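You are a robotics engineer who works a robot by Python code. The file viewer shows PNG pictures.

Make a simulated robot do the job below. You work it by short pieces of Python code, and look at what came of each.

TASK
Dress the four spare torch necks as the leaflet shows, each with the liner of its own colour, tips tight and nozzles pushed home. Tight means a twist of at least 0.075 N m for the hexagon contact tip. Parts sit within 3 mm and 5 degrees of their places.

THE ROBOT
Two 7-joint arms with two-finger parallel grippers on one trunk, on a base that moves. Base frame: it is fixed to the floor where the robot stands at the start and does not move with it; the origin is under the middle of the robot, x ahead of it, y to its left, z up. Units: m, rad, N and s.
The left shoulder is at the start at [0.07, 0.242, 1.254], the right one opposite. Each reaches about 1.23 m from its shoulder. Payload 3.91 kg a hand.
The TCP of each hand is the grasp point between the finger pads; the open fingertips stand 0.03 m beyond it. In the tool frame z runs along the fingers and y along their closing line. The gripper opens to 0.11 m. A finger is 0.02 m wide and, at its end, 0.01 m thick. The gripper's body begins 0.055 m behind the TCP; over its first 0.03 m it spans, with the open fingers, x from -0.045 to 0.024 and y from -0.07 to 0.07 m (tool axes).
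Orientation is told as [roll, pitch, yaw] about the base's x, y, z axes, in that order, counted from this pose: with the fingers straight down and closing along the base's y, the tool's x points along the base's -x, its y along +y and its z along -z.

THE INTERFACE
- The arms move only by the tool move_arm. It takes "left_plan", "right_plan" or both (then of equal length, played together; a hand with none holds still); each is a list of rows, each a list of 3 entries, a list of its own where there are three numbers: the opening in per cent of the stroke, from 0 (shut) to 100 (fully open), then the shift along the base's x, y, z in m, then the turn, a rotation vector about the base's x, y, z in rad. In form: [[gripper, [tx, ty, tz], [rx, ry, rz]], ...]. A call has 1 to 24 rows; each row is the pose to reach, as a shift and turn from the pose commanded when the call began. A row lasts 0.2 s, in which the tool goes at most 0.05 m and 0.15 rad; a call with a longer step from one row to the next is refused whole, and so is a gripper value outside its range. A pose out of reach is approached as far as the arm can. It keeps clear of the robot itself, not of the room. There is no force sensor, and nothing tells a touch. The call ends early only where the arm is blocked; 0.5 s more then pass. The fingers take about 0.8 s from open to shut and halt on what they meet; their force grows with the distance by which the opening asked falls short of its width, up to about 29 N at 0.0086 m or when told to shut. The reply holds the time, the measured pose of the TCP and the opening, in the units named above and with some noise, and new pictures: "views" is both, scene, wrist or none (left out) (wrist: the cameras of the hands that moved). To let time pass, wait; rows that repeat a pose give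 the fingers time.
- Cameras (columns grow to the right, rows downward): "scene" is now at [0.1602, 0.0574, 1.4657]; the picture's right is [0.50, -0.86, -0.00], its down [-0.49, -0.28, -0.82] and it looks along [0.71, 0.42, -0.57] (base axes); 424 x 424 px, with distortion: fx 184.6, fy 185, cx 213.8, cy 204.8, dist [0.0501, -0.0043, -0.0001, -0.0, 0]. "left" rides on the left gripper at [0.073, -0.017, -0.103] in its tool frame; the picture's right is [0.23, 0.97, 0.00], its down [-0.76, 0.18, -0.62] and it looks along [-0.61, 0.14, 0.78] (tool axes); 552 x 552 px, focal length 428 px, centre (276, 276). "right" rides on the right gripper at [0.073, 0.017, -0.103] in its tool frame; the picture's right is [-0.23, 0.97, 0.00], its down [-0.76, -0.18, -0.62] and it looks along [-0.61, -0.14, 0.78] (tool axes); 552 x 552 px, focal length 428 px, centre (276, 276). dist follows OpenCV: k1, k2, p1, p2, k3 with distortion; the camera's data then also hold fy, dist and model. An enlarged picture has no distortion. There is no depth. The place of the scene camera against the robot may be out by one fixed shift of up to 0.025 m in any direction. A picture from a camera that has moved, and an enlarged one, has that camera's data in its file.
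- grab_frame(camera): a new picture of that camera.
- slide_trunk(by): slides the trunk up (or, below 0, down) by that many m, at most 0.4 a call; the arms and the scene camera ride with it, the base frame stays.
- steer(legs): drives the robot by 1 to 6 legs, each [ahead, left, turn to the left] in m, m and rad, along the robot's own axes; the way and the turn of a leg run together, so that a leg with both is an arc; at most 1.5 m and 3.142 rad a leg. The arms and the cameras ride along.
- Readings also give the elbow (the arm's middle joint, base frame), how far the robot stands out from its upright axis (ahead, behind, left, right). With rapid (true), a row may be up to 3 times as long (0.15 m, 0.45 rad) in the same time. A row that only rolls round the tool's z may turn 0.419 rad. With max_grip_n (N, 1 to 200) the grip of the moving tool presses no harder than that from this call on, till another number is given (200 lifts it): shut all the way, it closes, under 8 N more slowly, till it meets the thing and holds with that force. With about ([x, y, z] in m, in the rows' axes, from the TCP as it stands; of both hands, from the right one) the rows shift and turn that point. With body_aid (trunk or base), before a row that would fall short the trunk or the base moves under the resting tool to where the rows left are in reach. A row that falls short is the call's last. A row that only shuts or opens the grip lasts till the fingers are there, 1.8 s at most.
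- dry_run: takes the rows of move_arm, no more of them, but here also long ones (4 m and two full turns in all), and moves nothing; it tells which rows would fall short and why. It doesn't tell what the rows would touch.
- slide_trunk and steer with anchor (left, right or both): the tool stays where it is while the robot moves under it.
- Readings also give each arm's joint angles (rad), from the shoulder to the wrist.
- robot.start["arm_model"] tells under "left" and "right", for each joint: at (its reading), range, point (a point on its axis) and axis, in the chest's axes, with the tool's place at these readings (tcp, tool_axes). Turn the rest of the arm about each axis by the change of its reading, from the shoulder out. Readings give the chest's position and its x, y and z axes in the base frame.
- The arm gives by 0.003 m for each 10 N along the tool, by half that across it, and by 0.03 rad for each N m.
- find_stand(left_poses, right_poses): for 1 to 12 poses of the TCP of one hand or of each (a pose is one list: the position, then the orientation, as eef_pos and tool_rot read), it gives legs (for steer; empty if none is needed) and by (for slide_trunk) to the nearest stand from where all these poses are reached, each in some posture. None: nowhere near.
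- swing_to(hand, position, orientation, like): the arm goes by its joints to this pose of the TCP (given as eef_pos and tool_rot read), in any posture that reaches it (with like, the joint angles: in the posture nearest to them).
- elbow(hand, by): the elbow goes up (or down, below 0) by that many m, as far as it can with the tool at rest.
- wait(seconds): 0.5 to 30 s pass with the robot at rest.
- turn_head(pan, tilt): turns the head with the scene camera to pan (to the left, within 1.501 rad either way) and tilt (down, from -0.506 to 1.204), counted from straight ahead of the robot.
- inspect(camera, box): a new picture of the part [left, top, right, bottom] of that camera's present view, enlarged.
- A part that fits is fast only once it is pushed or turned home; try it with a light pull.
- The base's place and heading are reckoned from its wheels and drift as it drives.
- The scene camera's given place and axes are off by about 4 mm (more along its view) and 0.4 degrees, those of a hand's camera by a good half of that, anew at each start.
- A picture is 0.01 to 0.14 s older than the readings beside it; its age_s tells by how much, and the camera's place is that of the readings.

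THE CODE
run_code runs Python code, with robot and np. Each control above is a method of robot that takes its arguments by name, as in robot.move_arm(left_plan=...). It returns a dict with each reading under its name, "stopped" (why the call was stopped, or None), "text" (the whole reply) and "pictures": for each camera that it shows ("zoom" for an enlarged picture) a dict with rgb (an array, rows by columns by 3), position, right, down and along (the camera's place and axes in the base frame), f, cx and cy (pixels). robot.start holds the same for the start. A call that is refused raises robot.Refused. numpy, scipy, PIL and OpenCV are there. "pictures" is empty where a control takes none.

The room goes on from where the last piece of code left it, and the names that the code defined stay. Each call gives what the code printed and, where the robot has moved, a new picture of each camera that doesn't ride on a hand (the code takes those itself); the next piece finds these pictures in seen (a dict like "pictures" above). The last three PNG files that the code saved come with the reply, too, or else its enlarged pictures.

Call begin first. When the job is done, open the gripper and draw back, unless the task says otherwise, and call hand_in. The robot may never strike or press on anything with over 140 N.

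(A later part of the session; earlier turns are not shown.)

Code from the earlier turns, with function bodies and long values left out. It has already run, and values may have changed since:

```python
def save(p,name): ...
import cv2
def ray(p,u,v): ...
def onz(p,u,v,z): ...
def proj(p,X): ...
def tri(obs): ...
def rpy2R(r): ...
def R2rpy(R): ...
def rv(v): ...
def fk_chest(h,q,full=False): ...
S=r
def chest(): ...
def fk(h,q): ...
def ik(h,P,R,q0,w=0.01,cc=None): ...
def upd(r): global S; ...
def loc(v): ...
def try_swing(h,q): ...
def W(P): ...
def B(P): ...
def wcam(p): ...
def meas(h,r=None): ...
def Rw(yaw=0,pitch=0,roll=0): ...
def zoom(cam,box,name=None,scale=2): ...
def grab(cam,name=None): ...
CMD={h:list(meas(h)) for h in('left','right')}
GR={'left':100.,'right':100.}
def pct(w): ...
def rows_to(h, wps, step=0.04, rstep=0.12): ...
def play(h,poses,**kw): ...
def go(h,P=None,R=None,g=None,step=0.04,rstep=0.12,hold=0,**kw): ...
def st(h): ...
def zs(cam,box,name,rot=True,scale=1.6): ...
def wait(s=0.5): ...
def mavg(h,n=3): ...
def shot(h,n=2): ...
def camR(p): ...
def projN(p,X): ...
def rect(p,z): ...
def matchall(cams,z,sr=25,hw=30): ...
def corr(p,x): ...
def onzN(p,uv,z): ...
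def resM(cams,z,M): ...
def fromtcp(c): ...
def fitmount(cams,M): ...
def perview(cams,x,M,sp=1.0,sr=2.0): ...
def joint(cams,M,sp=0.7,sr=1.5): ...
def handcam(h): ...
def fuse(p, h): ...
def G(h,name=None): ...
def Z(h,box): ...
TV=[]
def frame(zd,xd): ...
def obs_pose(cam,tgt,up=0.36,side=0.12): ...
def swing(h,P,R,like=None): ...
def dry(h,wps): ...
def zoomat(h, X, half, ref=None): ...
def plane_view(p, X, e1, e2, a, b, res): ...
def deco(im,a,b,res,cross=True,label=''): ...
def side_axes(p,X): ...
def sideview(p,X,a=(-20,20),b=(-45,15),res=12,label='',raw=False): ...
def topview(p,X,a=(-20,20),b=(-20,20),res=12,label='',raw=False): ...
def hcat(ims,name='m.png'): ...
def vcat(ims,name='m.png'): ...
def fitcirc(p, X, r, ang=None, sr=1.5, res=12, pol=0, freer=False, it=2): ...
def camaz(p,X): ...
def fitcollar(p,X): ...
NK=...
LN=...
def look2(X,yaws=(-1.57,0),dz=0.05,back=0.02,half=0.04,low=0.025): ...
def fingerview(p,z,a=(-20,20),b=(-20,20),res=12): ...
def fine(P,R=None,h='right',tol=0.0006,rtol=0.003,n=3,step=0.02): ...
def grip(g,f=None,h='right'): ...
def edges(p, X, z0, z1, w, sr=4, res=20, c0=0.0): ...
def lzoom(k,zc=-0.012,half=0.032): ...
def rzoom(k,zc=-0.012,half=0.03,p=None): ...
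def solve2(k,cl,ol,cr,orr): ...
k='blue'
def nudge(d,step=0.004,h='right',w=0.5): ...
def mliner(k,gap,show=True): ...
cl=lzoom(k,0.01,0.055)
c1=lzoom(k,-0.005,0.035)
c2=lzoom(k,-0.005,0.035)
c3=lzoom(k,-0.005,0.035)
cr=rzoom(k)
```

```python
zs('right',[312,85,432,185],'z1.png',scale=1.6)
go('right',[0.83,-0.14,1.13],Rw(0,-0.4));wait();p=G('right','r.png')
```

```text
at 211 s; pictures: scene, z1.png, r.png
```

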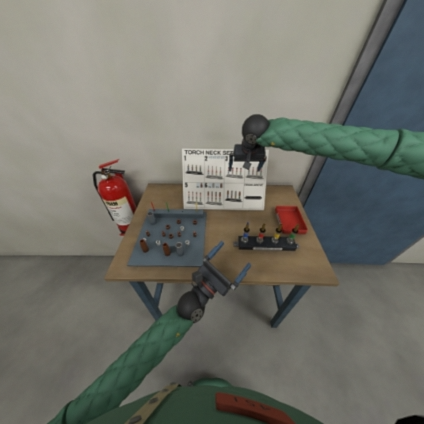

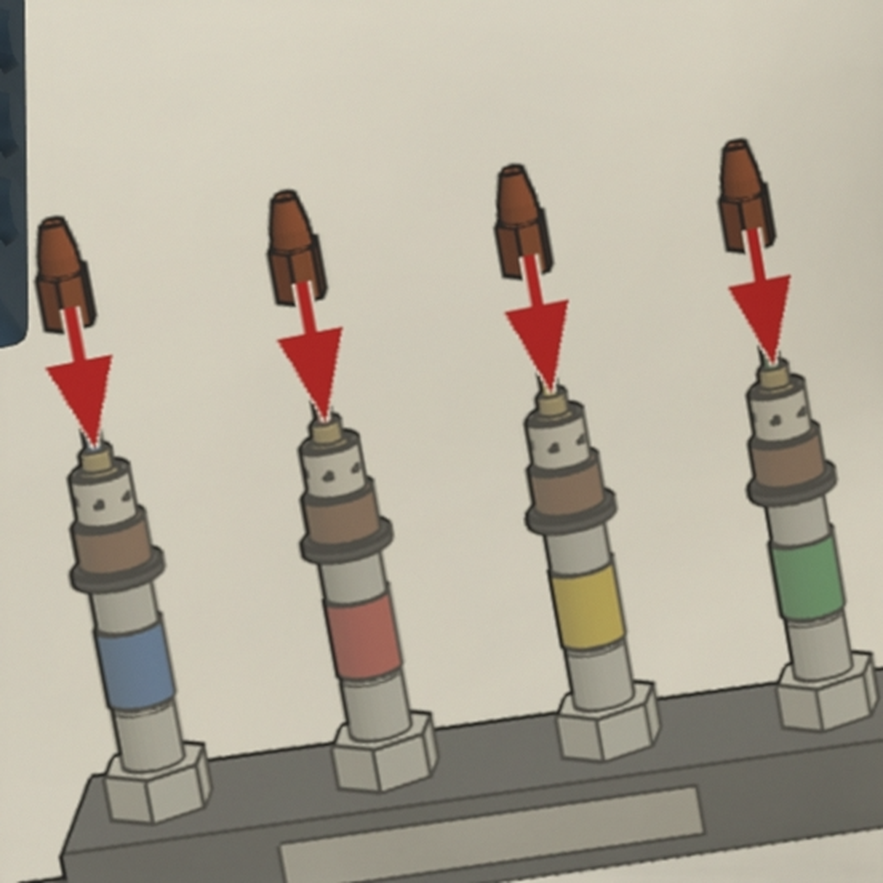

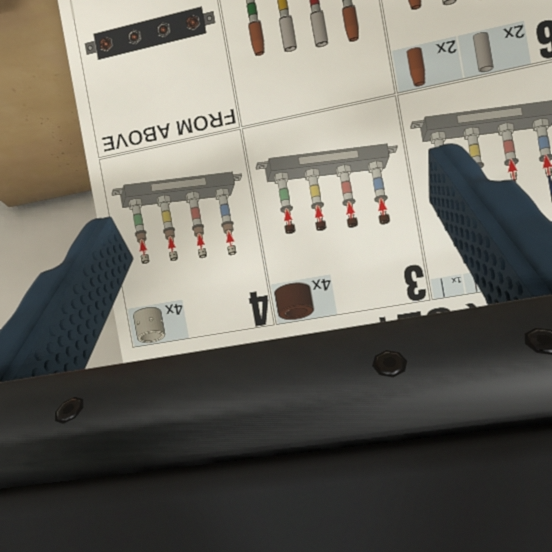

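```python
zs('right',[115,190,275,350],'z1.png',scale=1.6)
zs('right',[265,170,415,325],'z2.png',scale=1.6)
go('right',[0.74,-0.10,1.13],Rw(0))
```

```text
at 213 s; pictures: scene, z1.png, z2.png
```

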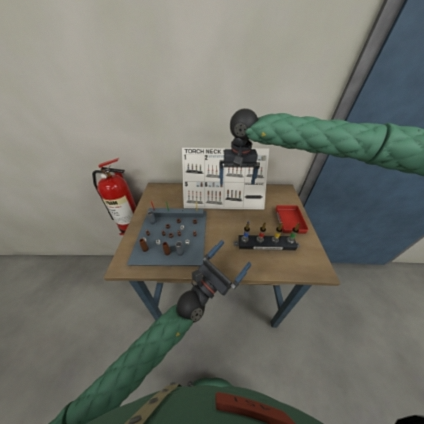

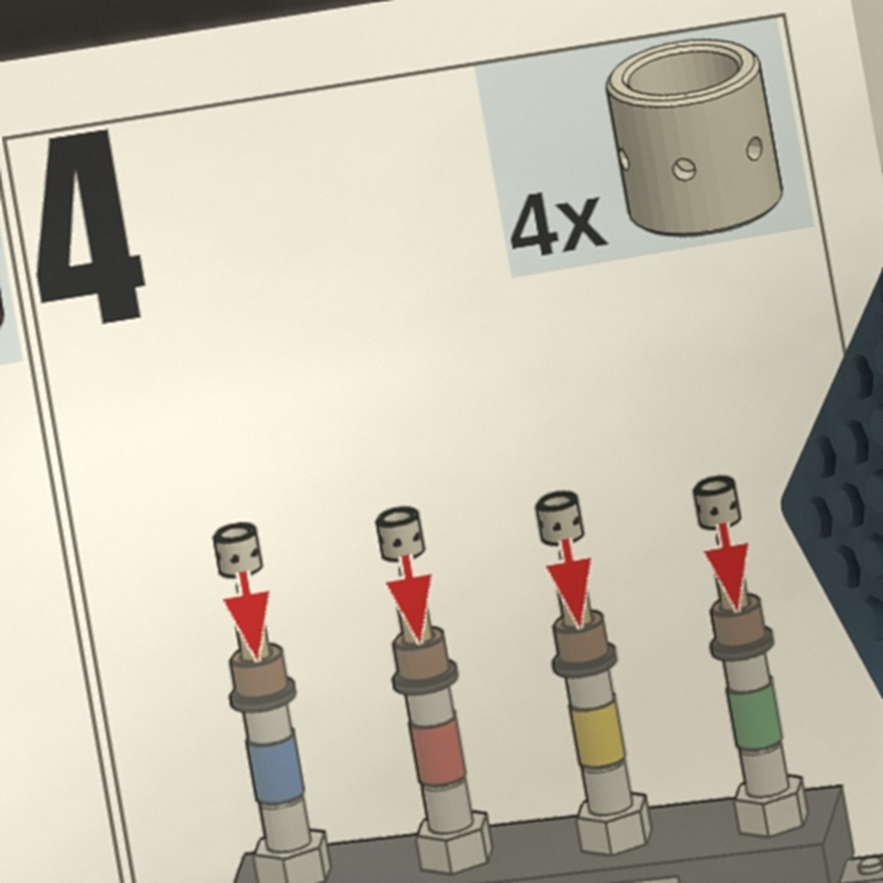

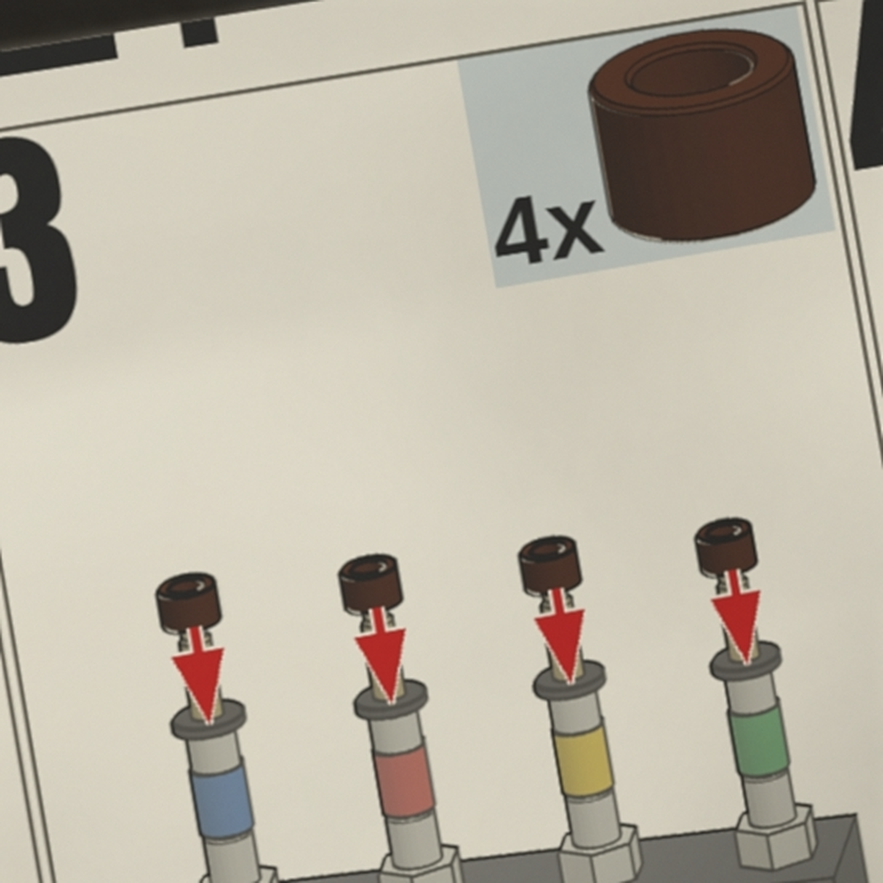

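```python
def pick_liner(k):
    X=LN[k];go('right',[CMD['right'][0][0],CMD['right'][0][1],max(1.10,CMD['right'][0][2])]);go('right',[0.76,X[1],1.08],None,100)
    V=look2(X);e=[edges(c,X,-30,-12,4.7) for c in V];e2=[edges(c,X,-50,-42,4.7) for c in V]
    A=np.array([side_axes(c,X)[0][:2] for c in V]);d=np.linalg.solve(A,[a[0] for a in e]);print(k,e,e2,d)
    assert np.abs(d).max()<2.5
    X[:2]+=d/1000
    go('right',X+[0,0,0.045],Rw(0),g=pct(0.018),hold=4)
    fine(X+[0,0,0.040],Rw(0),n=2);p=fine(X+[0,0,0.016],Rw(0));print(p['P']-X,R2rpy(p['R']))
    grip(0,15);assert 0.002<S['right_gripper_width']<0.006
    nudge([0,0,40],step=0.008,w=0);go('right',[0.79,X[1],1.13])
    go('right',NK[k]+[0,0,0.14]);fine(NK[k]+[0,0,0.114],Rw(0))
k='red';pick_liner(k);o=mliner(k,10)
```

```text
red [(-0.03, 4.5, 0.49), (-0.3, 4.75, 0.3)] [(0.05, 4.65, 0.35), (-0.3, 4.75, 0.37)] [0.0909 0.287 ]
[0.0002 0.0002 0.0156] [-0.0017  0.0006  0.0027]
width 0.0038
off [array([0.7808, 1.1219]), array([0.8734, 1.1984])] [(-1.33, 4.3, 0.43), (-1.45, 4.25, 0.42)] [(-1.3, 4.65, 0.24), (-1.4, 4.55, 0.47)] (0.02, 24.8, 0.31) (array([-0.01,  0.53]), 0.06) [ 0.6316 -0.2062  1.1049] [-0.0018  0.0003  0.0029]
at 241 s; pictures: scene, m.png
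```

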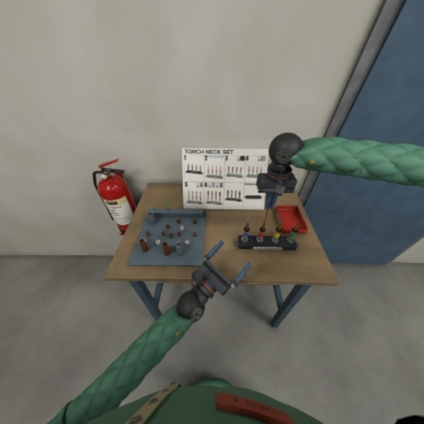

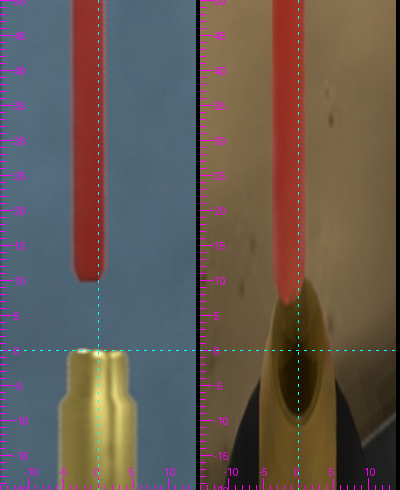

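```python
def put_liner(k,o):
    nudge([-o[0][0],-o[0][1],-7])
    for i in range(4):
        o=mliner(k,3,False)
        if np.linalg.norm(o[0])<0.45: break
        assert np.linalg.norm(o[0])<3
        nudge([-o[0][0]*0.8,-o[0][1]*0.8,0])
    else: raise RuntimeError('not centred')
    nudge([0,0,-15],step=0.003);c0=lzoom(k,-0.005,0.035);e=edges(c0,NK[k],2,8,4.6);print(e);assert abs(e[0])<0.9
    nudge([0,0,-25],step=0.004);nudge([0,0,-33],step=0.004);c1=lzoom(k,-0.005,0.035);st('right')
    grip(pct(0.02));wait(0.5);nudge([0,0,35],step=0.015);c3=lzoom(k,-0.005,0.035)
    return hcat([sideview(c,NK[k],a=(-15,15),b=(-15,25),res=8) for c in(c0,c1,c3)],'a.png')
put_liner(k,o)
k='yellow';pick_liner(k);o=mliner(k,10)
```

```text
off [array([-0.1805,  0.0519]), array([-0.0725,  0.1561])] [(0.1, 4.25, 0.42), (-0.05, 4.25, 0.41)] [(-0.0, 4.65, 0.21), (-0.13, 4.6, 0.47)] (0.07, 24.8, 0.31) (array([-0.38,  0.21]), 0.09) [ 0.6307 -0.2072  1.0985] [-0.0029  0.0009  0.0028]
(-0.15, 4.35, 0.53)
right t 248.7 P [ 0.6312 -0.2055  1.0257] err_mm [1.349  2.9329 1.7   ] rpy [-0.006  0.004  0.002] w 0.0038 q [1.351, 0.937, -1.59, 2.133, -1.792, 1.48, -1.936]
width 0.0197
yellow [(0.72, 4.9, 0.56), (-0.9, 4.85, 0.58)] [(0.75, 4.85, 0.5), (-0.85, 4.85, 0.53)] [-0.5021  1.0517]
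[-0.0001  0.0008  0.0151] [-0.0004  0.001   0.0015]
width 0.0032
off [array([-0.3173,  0.7146]), array([-0.2228,  0.6668])] [(-0.15, 4.55, 0.36), (-0.2, 4.95, 0.37)] [(-0.6, 4.85, 0.37), (-0.58, 4.7, 0.34)] (-0.28, 24.8, 0.36) (array([ 0.77, -0.48]), 0.06) [ 0.6288 -0.271   1.1042] [0.0008 0.0007 0.0005]
at 280 s; pictures: scene, a.png, m.png
```

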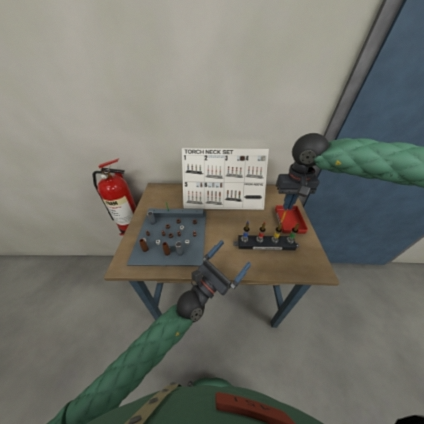

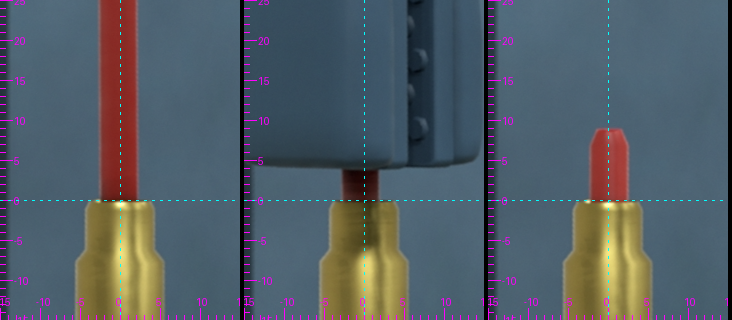

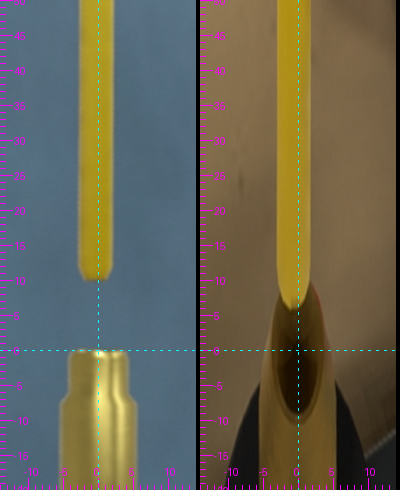

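```python
put_liner(k,o)
k='green';pick_liner(k);o=mliner(k,10)
```

```text
off [array([0.1427, 0.4065]), array([0.246 , 0.3462])] [(-0.35, 4.55, 0.35), (-0.4, 4.95, 0.37)] [(-0.43, 4.8, 0.4), (-0.4, 4.65, 0.34)] (-0.18, 24.8, 0.34) (array([0.16, 0.28]), 0.07) [ 0.6292 -0.2713  1.0969] [0.0013 0.0009 0.0001]
(0.17, 4.6, 0.49)
right t 287.5 P [ 0.629  -0.2703  1.0251] err_mm [-0.3919  1.6658  1.1   ] rpy [0.002 0.002 0.   ] w 0.0039 q [1.354, 1.054, -1.597, 2.136, -1.782, 1.447, -2.044]
width 0.02
green [(0.57, 4.5, 0.39), (-0.68, 4.7, 0.29)] [(0.55, 4.35, 0.3), (-0.73, 4.7, 0.26)] [-0.4117  0.7966]
[-0.0005 -0.0005  0.0157] [-0.0049 -0.0041  0.0016]
width 0.0037
off [array([-1.6586,  0.2382]), array([-1.6468,  0.3182])] [(1.32, 4.3, 0.37), (1.27, 4.3, 0.36)] [(0.25, 4.95, 0.54), (0.17, 4.9, 0.52)] (-0.13, 24.8, 0.41) (array([0.16, 0.28]), 0.06) [ 0.6273 -0.3348  1.1041] [-0.0053  0.0015 -0.0059]
at 323 s; pictures: scene, a.png, m.png
```

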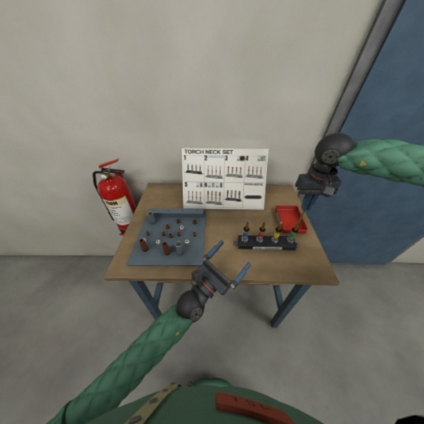

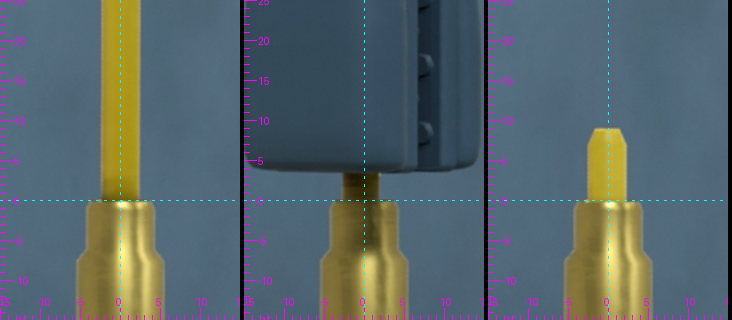

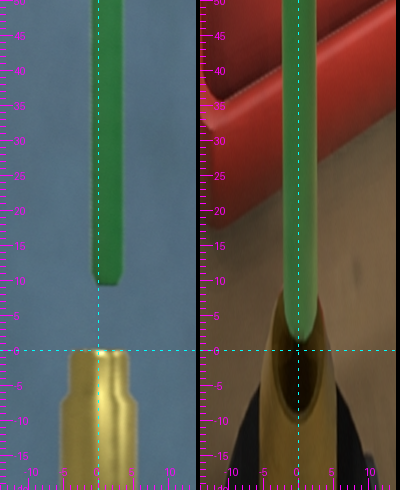

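```python
put_liner(k,o)
grip(0,15)
p=fine(NK[k]+[0,0.004,0.030+0.009+0.004],Rw(0));c0=lzoom(k,-0.005,0.035)
nudge([0,0,-6.5],step=0.001);c1=lzoom(k,-0.005,0.035);st('right')
nudge([0,0,30],step=0.01);c2=lzoom(k,-0.005,0.035)
hcat([sideview(c,NK[k],a=(-15,15),b=(-15,25),res=8) for c in(c0,c1,c2)],'b.png')
```

```text
off [array([ 0.8431, -0.3645]), array([ 0.7119, -0.1357])] [(-0.55, 4.25, 0.36), (-0.55, 4.25, 0.35)] [(0.1, 4.75, 0.22), (-0.08, 4.8, 0.59)] (-0.08, 24.8, 0.41) (array([-0.18,  0.62]), 0.05) [ 0.6299 -0.3353  1.0964] [-0.0064  0.0013 -0.0071]
off [array([0.0216, 0.4647]), array([-0.0094,  0.5791])] [(-0.25, 4.25, 0.36), (-0.28, 4.3, 0.36)] [(-0.45, 4.85, 0.29), (-0.55, 4.85, 0.6)] (-0.08, 24.8, 0.41) (array([0.29, 0.16]), 0.06) [ 0.629  -0.3346  1.0968] [-0.0053  0.0014 -0.0066]
off [array([ 0.1967, -0.6846]), array([ 0.1307, -0.5293])] [(0.17, 4.3, 0.37), (0.15, 4.25, 0.36)] [(0.6, 4.75, 0.22), (0.47, 4.8, 0.57)] (-0.08, 24.8, 0.41) (array([-0.75,  0.16]), 0.05) [ 0.6294 -0.3358  1.0969] [-0.0047  0.0024 -0.0077]
off [array([0.3278, 0.1922]), array([0.2768, 0.2811])] [(-0.38, 4.3, 0.35), (-0.38, 4.3, 0.33)] [(-0.28, 4.8, 0.26), (-0.35, 4.85, 0.61)] (-0.13, 24.8, 0.39) (array([-0.34,  0.41]), 0.09) [ 0.6294 -0.3349  1.0968] [-0.0047  0.0004 -0.0064]
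(0.07, 4.4, 0.48)
right t 333.9 P [ 0.6285 -0.3347  1.0238] err_mm [-0.3448  0.2796 -0.2   ] rpy [-0.005  0.004 -0.008] w 0.0037 q [1.351, 1.155, -1.592, 2.121, -1.772, 1.433, -2.152]
width 0.0198
width 0.0001
right t 342.9 P [ 0.6274 -0.3314  1.0306] err_mm [-0.6419 -0.2054  4.1   ] rpy [-0.002 -0.002  0.002] w 0.0001 q [1.361, 1.154, -1.597, 2.126, -1.766, 1.431, -2.154]
at 344 s; pictures: scene, a.png, b.png
```

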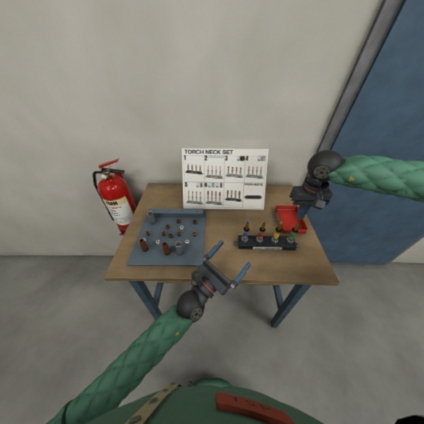

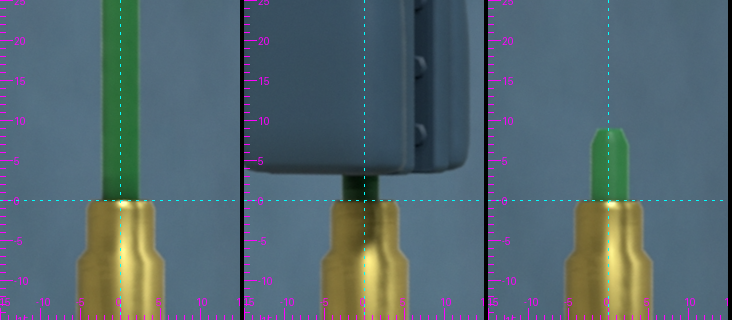

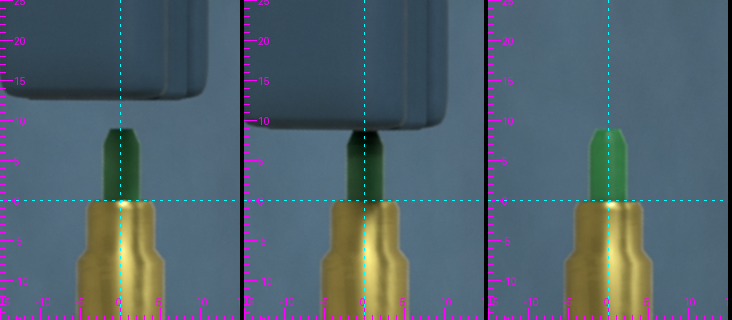

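```python
def t2(a,b): return tri([(TV[0],*a),(TV[1],*b)])[0]
BR=[t2(a,b) for a,b in zip([(277,157),(320,211),(273,253),(184,267)],[(248,35),(303,113),(250,170),(149,188)])]
TP=[t2(a,b) for a,b in zip([(137,204),(229,187),(326,168),(432,148)],[(82,94),(190,69),(306,41),(432,12)])]
w0=t2((233,217),(201,120));print(np.array(BR),np.array(TP),w0,sep='\n')
WH=[onz(TV[0],*a,0.871) for a in[(233,217),(156,132),(337,91),(436,82)]];print(np.array(WH))
print('nz',tri([(TV[0],440,264),(TV[2],445,30)]))
NZ=[onz(TV[0],*a,0.918) for a in[(141,69),(241,46),(431,34),(440,264)]];print(np.array(NZ))
go('right',[0.66,-0.3,1.10],None,100);go('right',[0.72,0.05,1.06])
X=BR[3].copy();X[2]=0.869
V=look2(X,yaws=(-3.1,-1.57,0),dz=0.125,back=0.0,half=0.022,low=0.005)
hcat([topview(c,X,a=(-16,16),b=(-16,16),res=15) for c in V])
```

```text
[[0.6652 0.1821 0.8701]
 [0.721  0.2049 0.8607]
 [0.7542 0.1579 0.8583]
 [0.7504 0.0775 0.8595]]
[[0.6705 0.0757 0.886 ]
 [0.6721 0.1457 0.8871]
 [0.6732 0.215  0.8877]
 [0.675  0.285  0.888 ]]
[0.7085 0.1359 0.8645]
[[0.7049 0.1372 0.871 ]
 [0.6285 0.1051 0.871 ]
 [0.6302 0.2299 0.871 ]
 [0.6391 0.292  0.871 ]]
nz (array([0.7498, 0.2819, 0.9173]), [0.0002583906949277169, 0.0002583906949277949])
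[[0.582  0.128  0.918 ]
 [0.5836 0.1824 0.918 ]
 [0.6002 0.2767 0.918 ]
 [0.7491 0.2814 0.918 ]]
at 361 s; pictures: scene, m.png
```

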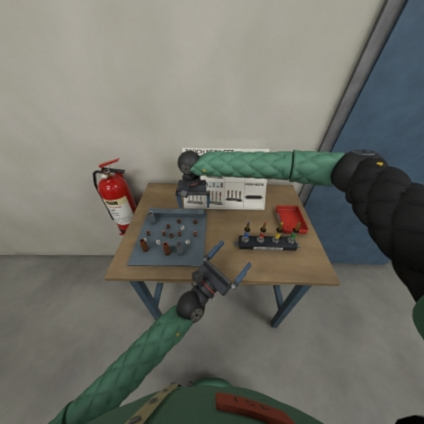

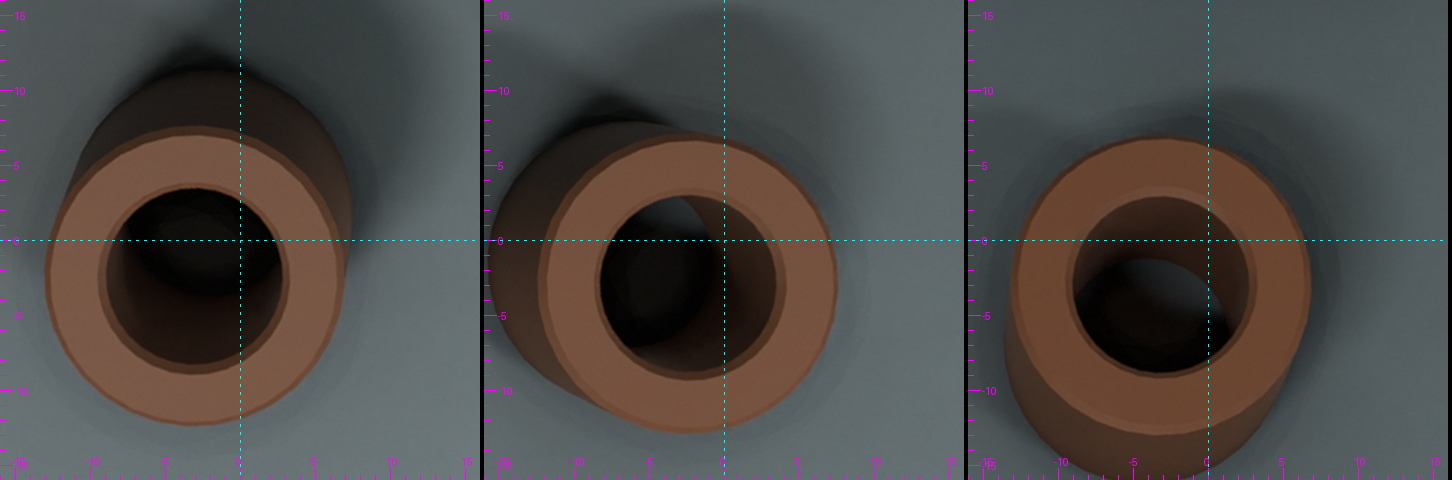

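```python
def drawcirc(im,C,X,r,a,b,res,col=(0,255,0)):
    im=im.copy();cx=(-(C[1]-X[1])*1000-a[0])*res;cy=(b[1]-(C[0]-X[0])*1000)*res
    for t in np.linspace(0,2*np.pi,48,endpoint=False): cv2.circle(im,(int(cx+r*res*np.cos(t)),int(cy+r*res*np.sin(t))),1,col,-1)
    return im
def fittop(c,X,r,sr=4.0):
    a=camaz(c,X)+np.pi;ang=a+np.radians(np.linspace(-85,85,70))
    C,_,e=fitcirc(c,X,r,ang,sr=sr,it=1);C,_,e=fitcirc(c,C,r,ang,sr=1.0);return C,e
def approach(X,r,yaw,wopen,depth,zsafe=1.06,rin=None):
    # X: centre of the top face, r its radius (mm); fingertips end 'depth' below the top
    R=Rw(yaw);P0=CMD['right'][0]
    go('right',[P0[0],P0[1],max(P0[2],zsafe)]);go('right',[X[0],X[1],zsafe],R,pct(wopen+0.012),rstep=0.14)
    go('right',X+[0,0,0.03+0.03],R,hold=1);wait()
    c=zoomat('right',X,0.022);C,e=fittop(c,X,r);print('seen',(C-X)*1000,e)
    im=drawcirc(topview(c,X,a=(-17,17),b=(-17,17),res=10),C,X,r,(-17,17),(-17,17),10)
    assert e<0.2 and np.linalg.norm(C-X)<0.006,'fit'
    X[:2]=C[:2]
    GR['right']=pct(wopen)
    p=fine(X+[0,0,0.03+0.012],R,n=2)
    c=zoomat('right',X,0.022,p);C,e=fittop(c,X,r,1.5);d=C-c['P'];print('rel',d*1000,e)
    nudge([d[0]*1000,d[1]*1000,(X[2]+0.03-depth-c['P'][2])*1000],step=0.006)
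    c=zoomat('right',X,0.022);print('at',(c['P']-X)*1000,R2rpy(c['R']))
    return hcat([im,topview(c,X,a=(-30,30),b=(-17,17),res=10)],'a.png')
BR=[np.array([0.6655,0.1820,0.8685]),np.array([0.7175,0.2055,0.8685]),np.array([0.7505,0.1595,0.8685]),np.array([0.7477,0.0804,0.8685])]
approach(BR[3],9.9,0,0.032,0.009);
```

```text
seen [-3.2575  1.2895  0.    ] 0.2574328867241294
Traceback (most recent call last):
  File "code51", line 25, in <module>
    approach(BR[3],9.9,0,0.032,0.009);
    ~~~~~~~~^^^^^^^^^^^^^^^^^^^^^^^^^
  File "code51", line 16, in approach
    assert e<0.2 and np.linalg.norm(C-X)<0.006,'fit'
           ^^^^^^^^^^^^^^^^^^^^^^^^^^^^^^^^^^^
AssertionError: fit
at 365 s; pictures: scene, 560_zoom.png
```

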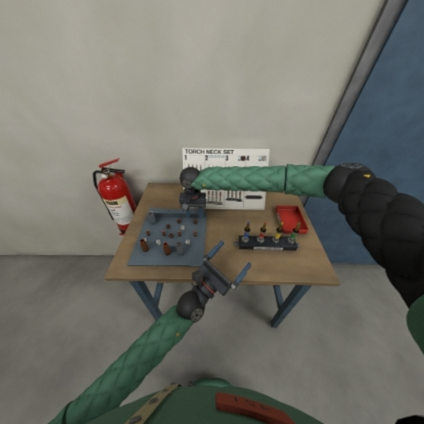

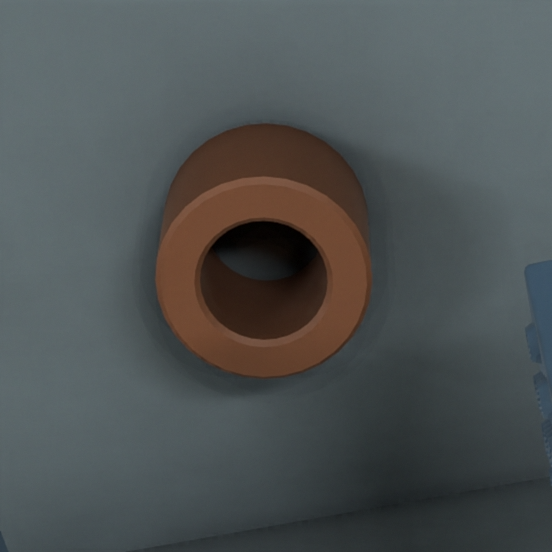

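```python
def feat(p,kind):
    v=np.asarray(p['rgb']).astype(np.float32)
    f=(v[...,0]-v[...,2])/(v.sum(-1)+30)*300+120 if kind=='red' else v.mean(-1)
    q=dict(p);q['rgb']=np.repeat(np.clip(f,0,None)[...,None],3,-1);return q
KIND='red'
def fittop(c,X,r,sr=4.0):
    c=feat(c,KIND);a=camaz(c,X)+np.pi;ang=a+np.radians(np.linspace(-85,85,70))
    C,_,e=fitcirc(c,X,r,ang,sr=sr,it=1,pol=-1);C,_,e=fitcirc(c,C,r,ang,sr=1.0,pol=-1);return C,e
def approach(X,r,yaw,wopen,depth,zsafe=1.06):
    R=Rw(yaw);P0=CMD['right'][0]
    if np.linalg.norm((P0-X)[:2])>0.008:
        go('right',[P0[0],P0[1],max(P0[2],zsafe)]);go('right',[X[0],X[1],zsafe],R,pct(wopen+0.012),rstep=0.14)
    go('right',[X[0],X[1],max(X[2]+0.06,0.955)],R,hold=1);wait()
    c=zoomat('right',X,0.022);C,e=fittop(c,X,r);print('seen',(C-X)*1000,e)
    im=drawcirc(topview(c,X,a=(-17,17),b=(-17,17),res=10),C,X,r,(-17,17),(-17,17),10);hcat([im],'a.png')
    assert e<0.2 and np.linalg.norm(C-X)<0.006,'fit'
    X[:2]=C[:2]
    go('right',[X[0],X[1],CMD['right'][0][2]],R,pct(wopen),hold=2)
    p=fine(X+[0,0,0.03+0.012],R,n=2)
    c=zoomat('right',X,0.022,p);C,e=fittop(c,X,r,1.5);d=C-c['P'];print('rel',d*1000,e)
    assert np.abs(d[:2]).max()<0.003
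    nudge([d[0]*1000,d[1]*1000,(X[2]+0.03-depth-c['P'][2])*1000],step=0.006)
    c=zoomat('right',X,0.022);print('at',(c['P']-X)*1000,R2rpy(c['R']))
    return hcat([im,topview(c,X,a=(-30,30),b=(-17,17),res=10)],'a.png')
approach(BR[3],9.9,0,0.032,0.009);
```

```text
seen [ 0.1426 -0.4565  0.    ] 0.018523027366981915
rel [  0.8868  -0.4481 -41.8549] 0.014534123166007598
at [ 0.5342  0.4703 20.9408] [-0.005   0.0008  0.0011]
at 372 s; pictures: scene, a.png
```

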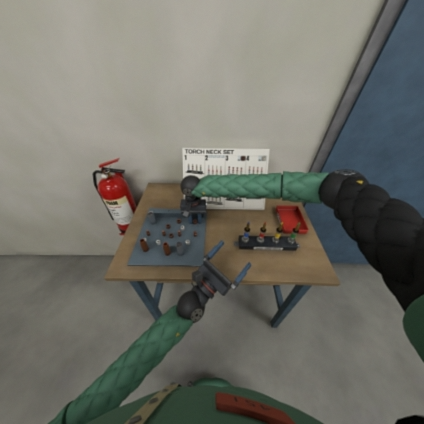

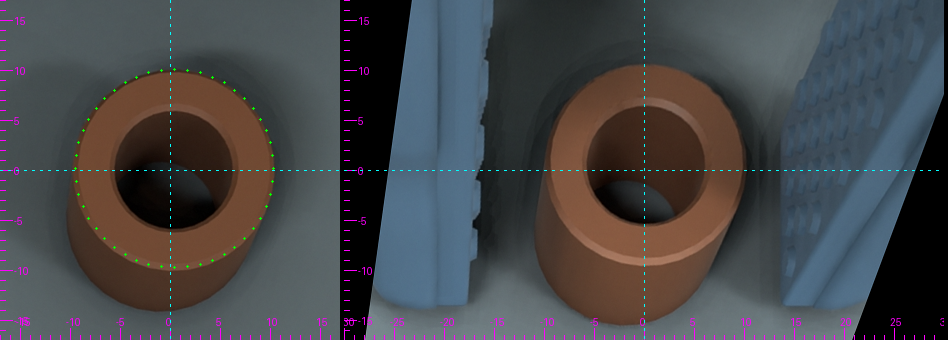

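```python
YP=0.45
def carry(k,ztcp,yaw=YP,ztravel=1.085):
    P0=CMD['right'][0];nudge([0,0,15],step=0.005,w=0);go('right',[P0[0],P0[1],ztravel])
    go('right',[0.70,max(-0.02,NK[k][1]),ztravel],Rw(yaw),rstep=0.14);go('right',[NK[k][0],NK[k][1],ztravel])
    return fine([NK[k][0],NK[k][1],ztcp],Rw(yaw))
def mring(k,zb,w,show=True,zr=(0.9,3.0)):
    cl=lzoom(k,-0.010,0.035);cr=rzoom(k,-0.008,0.033)
    el=edges(cl,NK[k],zb+zr[0],zb+zr[1],w)
    yh=cr['R'][:,1];tip=cr['P']+cr['R']@np.array([0,0,0.03]);oy=(tip-NK[k])@yh*1000
    o=np.linalg.solve(np.array([side_axes(cl,NK[k])[0][:2],yh[:2]]),[el[0],oy])
    print('off',o,'tip',(tip-NK[k])*1000,el,cl['reg'],cr['reg'],R2rpy(cr['R']))
    if show: hcat([sideview(cl,NK[k],a=(-20,20),b=(-45,30),res=7),topview(cr,NK[k]+[0,0,zb/1000],a=(-25,25),b=(-30,22),res=10)])
    return o
grip(0,15)
k='blue';carry(k,0.990+0.012+0.0345);o=mring(k,12,19.8)
```

```text
width 0.0188
off [-0.5914 -0.5763] tip [ 0.5159 -0.0144 15.8362] (0.82, 19.9, 0.36) (-0.15, 24.85, 0.42) (array([-0.22, -0.64]), 0.08) [-0.002   0.0029  0.4437]
at 384 s; pictures: scene, m.png
```

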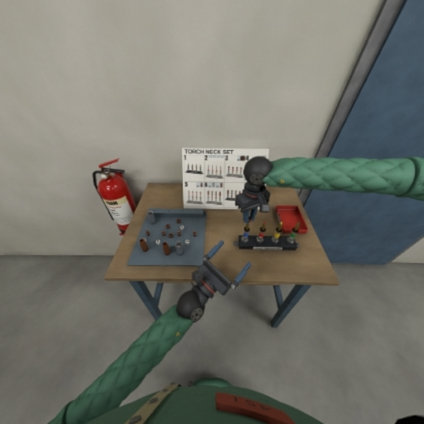

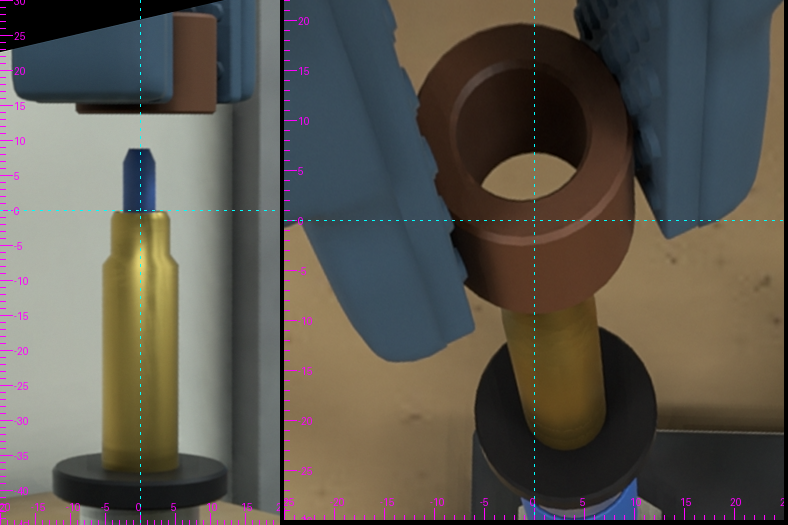

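```python
nudge([-o[0],-o[1],-13]);o=mring(k,1,19.8,False,zr=(0.5,1.5))
nudge([-o[0]*0.7,-o[1]*0.7,-14],step=0.002);c1=lzoom(k,-0.018,0.03);print(edges(c1,NK[k],-12.5,-11.5,19.8))
nudge([0,0,-22.5],step=0.003);c2=lzoom(k,-0.018,0.03);st('right')
hcat([sideview(c,NK[k],a=(-20,20),b=(-45,15),res=8) for c in(c1,c2)])
```

```text
off [-0.1324 -0.1501] tip [0.9576 0.3712 3.329 ] (0.2, 19.95, 0.76) (-0.18, 24.9, 0.44) (array([-0.34, -0.67]), 0.11) [-0.0009  0.0013  0.4435]
(-0.5, 20.05, 0.1)
right t 390.5 P [ 0.6329 -0.1426  0.9869] err_mm [ 0.4187 -0.0712 -0.1   ] rpy [-0.002  0.003  0.443] w 0.0188 q [1.365, 0.81, -1.681, 2.087, -1.831, 1.419, -2.278]
at 390 s; pictures: scene, m.png
```

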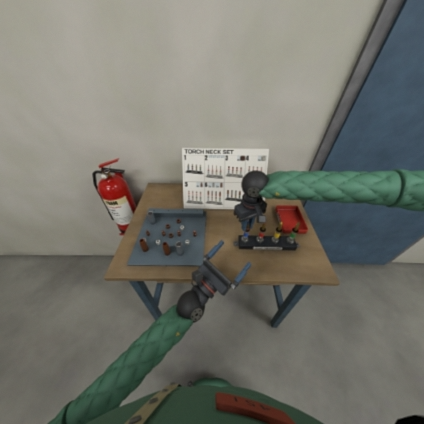

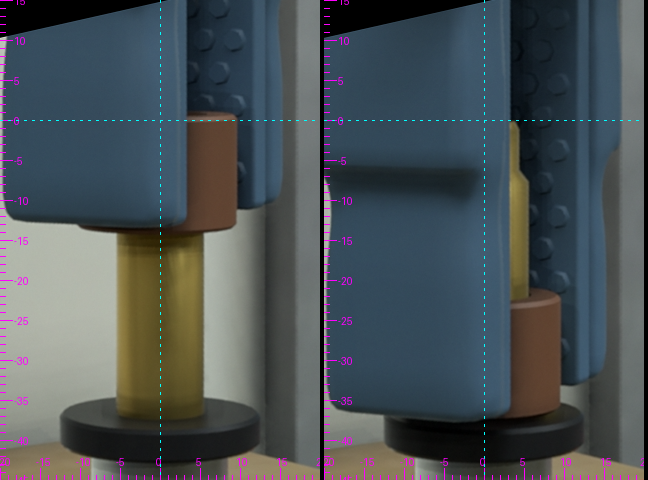

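```python
nudge([0,0,-1.2]);grip(pct(0.032));nudge([0,0,40],step=0.01,w=0);nudge([0,0,35],step=0.02)
c3=lzoom(k,-0.018,0.03);im0=sideview(c3,NK[k],a=(-20,20),b=(-45,12),res=8)
def inhand(r,z=0.021):
    p=G('right');X=p['P']+p['R']@np.array([0,0,z]);c=zoomat('right',X,0.022,p);return fingerview(c,z,a=(-22,22),b=(-20,17),res=10)
approach(BR[2],9.9,0,0.032,0.009);i1=inhand(9.9);grip(0,15);i2=inhand(9.9);nudge([0,0,15],step=0.005);i3=inhand(9.9)
hcat([im0,i1,i2,i3],'b.png')
```

```text
width 0.0316
seen [ 2.2606 -0.329   0.    ] 0.01870103667396832
rel [ -1.3679  -0.7668 -42.3121] 0.01639196966029472
at [-1.3444 -0.9058 20.2448] [-0.0027  0.0032 -0.002 ]
width 0.0188
at 408 s; pictures: scene, a.png, b.png
```

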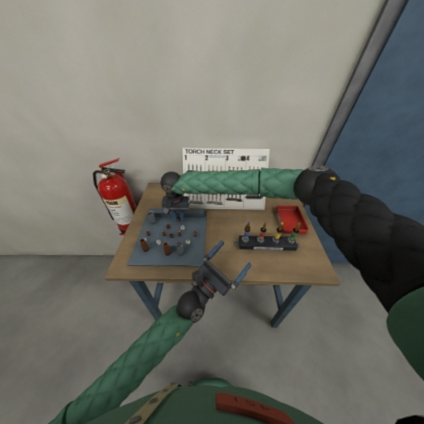

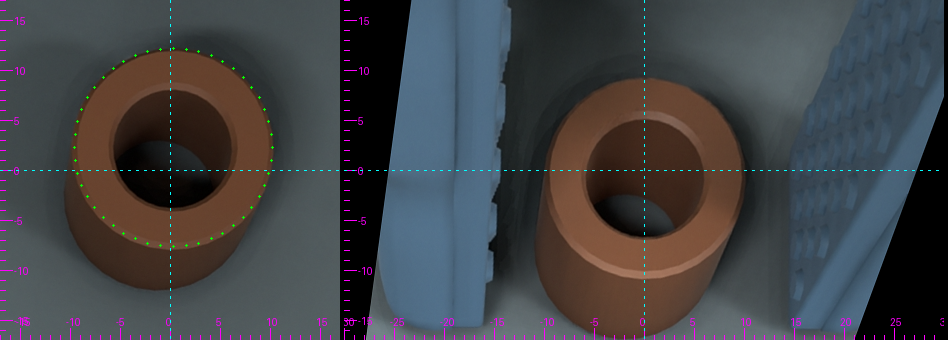

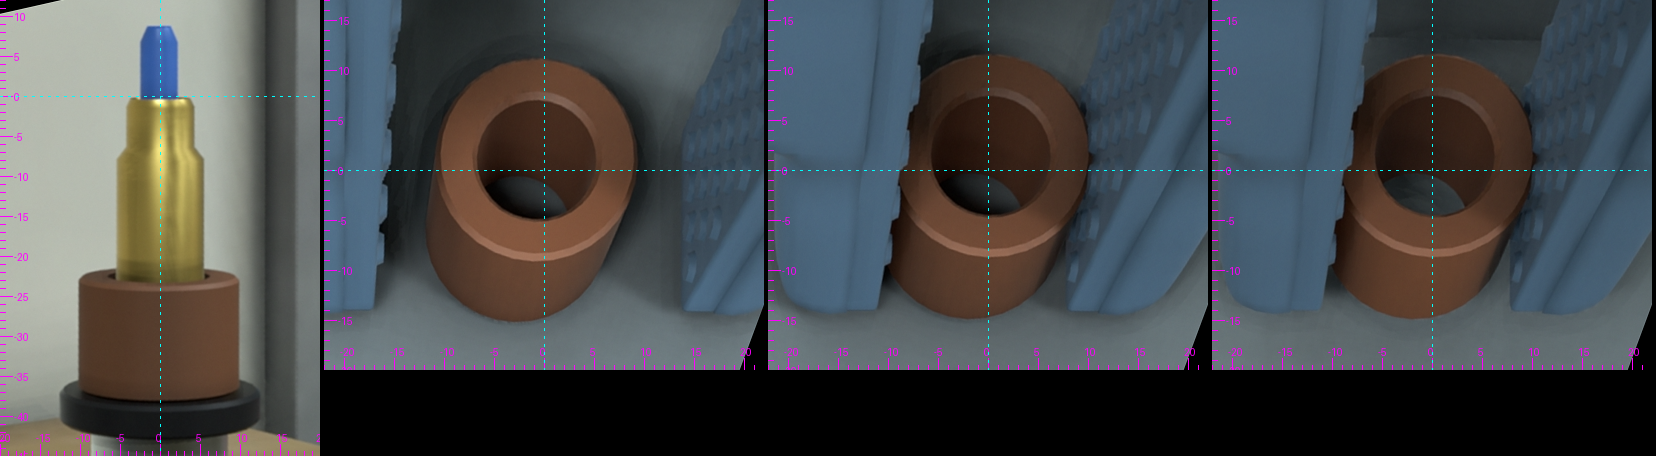

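```python
k='red';carry(k,0.990+0.012+0.0345);o=mring(k,13.5,19.9,zr=(0.3,1.5));hcat([inhand(9.9)],'b.png')
```

```text
off [3.5652 1.4599] tip [ 0.9022  0.2502 16.8048] (-3.63, 20.3, 0.05) (-0.08, 24.8, 0.44) (array([-0.13, -0.5 ]), 0.08) [-0.0041  0.0014  0.4497]
at 418 s; pictures: scene, m.png, b.png
```

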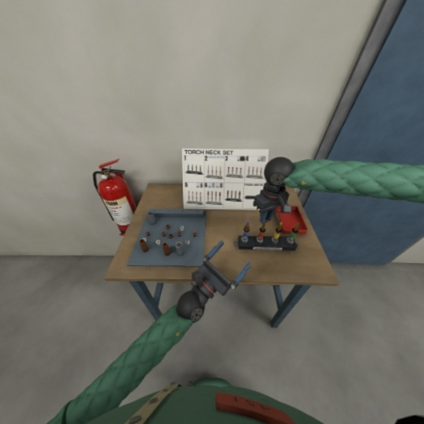

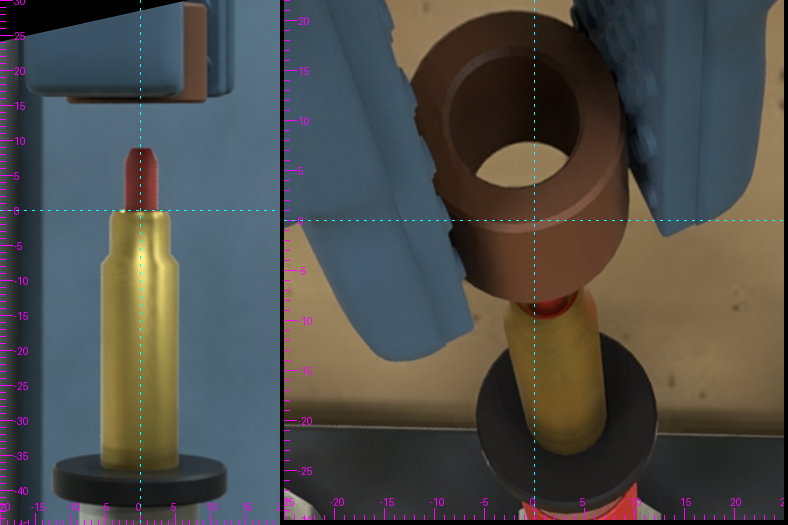

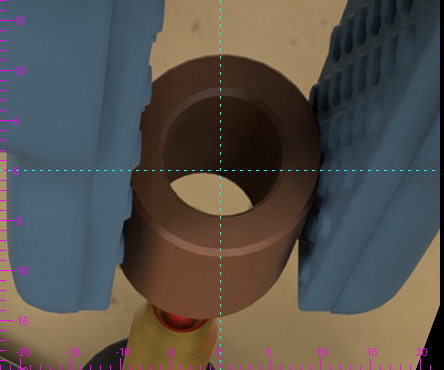

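```python
for X in BR: X[2]=0.872
o=mring(k,15.6,19.9,False,zr=(0.2,0.8));assert np.linalg.norm(o)<1.5
nudge([-o[0],-o[1],-14.6]);o=mring(k,1,19.9,True,zr=(0.2,0.9))
```

```text
off [ 0.5217 -0.0131] tip [ 0.9044  0.2472 16.8048] (-0.38, 20.1, 0.32) (-0.08, 24.8, 0.44) (array([-0.14, -0.49]), 0.09) [-0.0041  0.0014  0.4497]
off [0.3392 0.1158] tip [0.4868 0.2024 3.2563] (-0.33, 19.6, 0.28) (0.02, 24.8, 0.42) (array([-0.12,  1.15]), 0.1) [-0.0043  0.0014  0.4499]
at 420 s; pictures: scene, m.png
```

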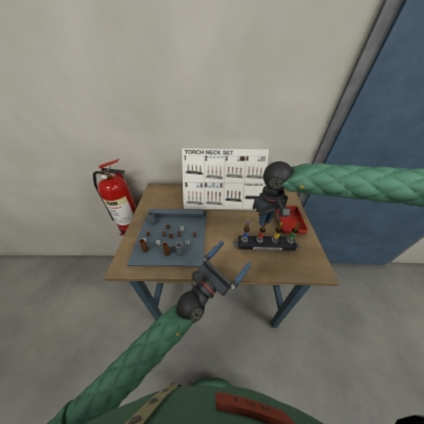

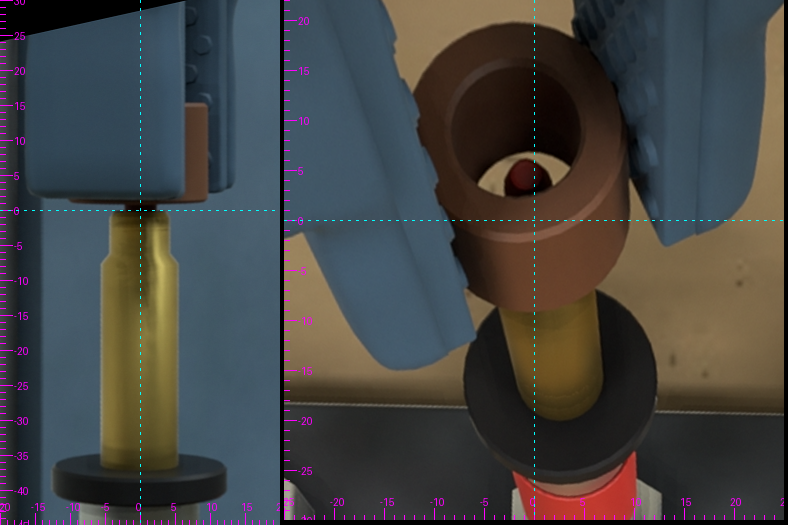

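```python
def slide_release(k,o,dz,wopen):
    nudge([-o[0]*0.7,-o[1]*0.7,-14],step=0.002,w=0);nudge([0,0,dz+14],step=0.003);c2=lzoom(k,-0.018,0.03);st('right')
    grip(pct(wopen));nudge([0,0,40],step=0.01,w=0);nudge([0,0,35],step=0.02);c3=lzoom(k,-0.018,0.03)
    return hcat([sideview(c,NK[k],a=(-20,20),b=(-45,12),res=7) for c in(c2,c3)],'b.png')
slide_release(k,o,-37.2,0.032)
approach(BR[1],9.9,0,0.032,0.009);grip(0,15)
k='yellow';carry(k,0.990+0.012+0.0353);o=mring(k,12,19.9,zr=(1.5,3.5))
```

```text
right t 424.3 P [ 0.6308 -0.2062  0.9862] err_mm [0.9319 1.1553 1.5   ] rpy [-0.005  0.003  0.449] w 0.0188 q [1.339, 0.929, -1.662, 2.108, -1.841, 1.412, -2.379]
width 0.0319
seen [ 0.9727 -0.602   0.    ] 0.017144405073572386
rel [ -0.2771  -0.0336 -42.2242] 0.006598619565757211
at [-0.6067  0.3704 21.011 ] [-0.002   0.0015  0.0005]
width 0.0179
off [0.636  0.3644] tip [-0.4335 -0.1338 17.6424] (-0.73, 19.9, 0.48) (-0.33, 24.8, 0.45) (array([1.31, 0.38]), 0.08) [-0.0009  0.0099  0.449 ]
at 451 s; pictures: scene, b.png, a.png, m.png
```

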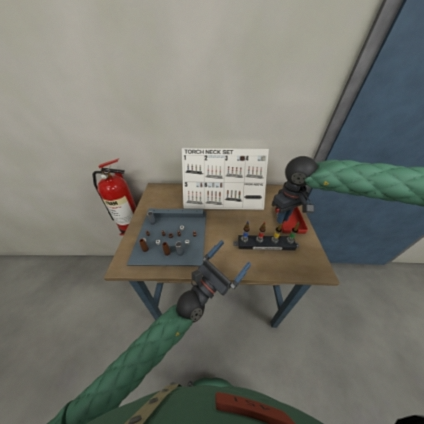

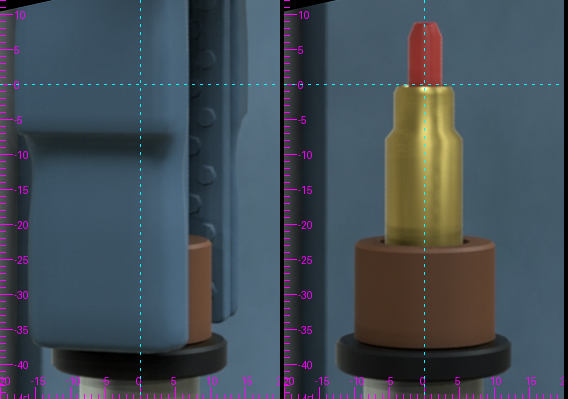

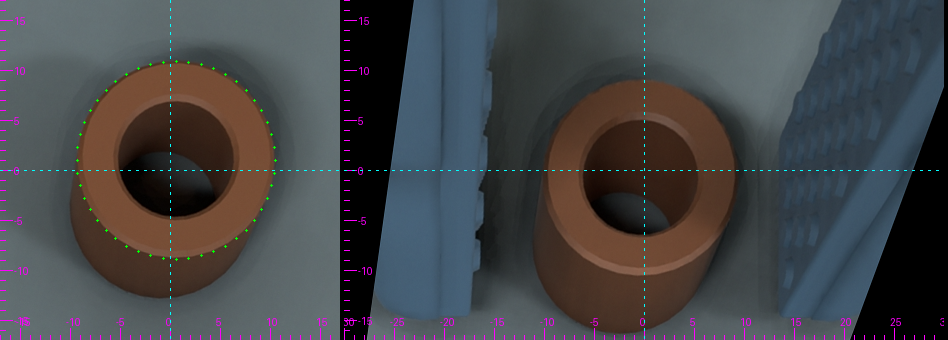

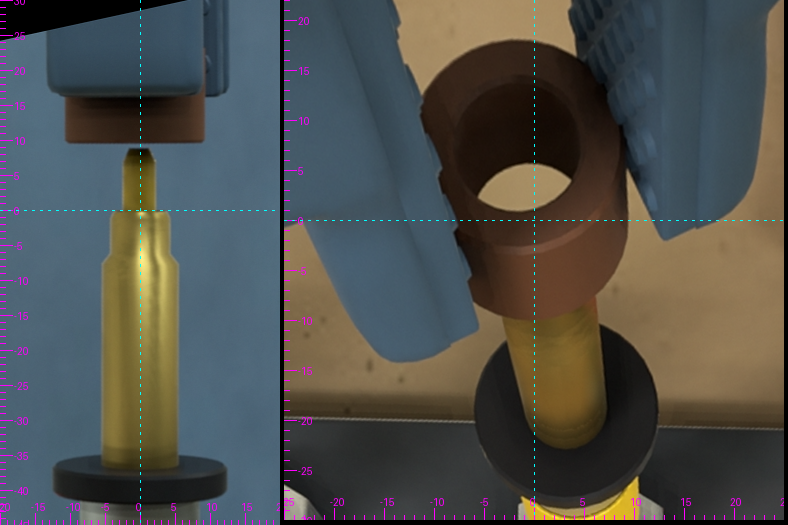

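```python
nudge([-o[0],-o[1],-8.8]);o=mring(k,1,19.9,False,zr=(1,3));assert np.linalg.norm(o)<1.0
slide_release(k,o,-37.4,0.032)
approach(BR[0],9.9,-1.57,0.032,0.010)
```

```text
off [-0.0549 -0.7936] tip [-0.5154 -1.0141  7.4298] (0.5, 19.85, 0.45) (-0.18, 24.8, 0.43) (array([-0.62,  0.06]), 0.12) [-0.0002  0.0106  0.4493]
right t 456.5 P [ 0.6284 -0.2716  0.9918] err_mm [-0.1207 -0.5189  0.7   ] rpy [-0.001  0.011  0.447] w 0.0179 q [1.333, 1.04, -1.641, 2.112, -1.819, 1.407, -2.494]
width 0.0318
seen [0.4316 0.1894 0.    ] 0.015208470565940772
rel [  0.0296  -0.1502 -42.3804] 0.04865142589685403
at [-0.4947 -0.149  20.5756] [-0.001  -0.0034 -1.5722]
at 472 s; pictures: scene, b.png, a.png
```

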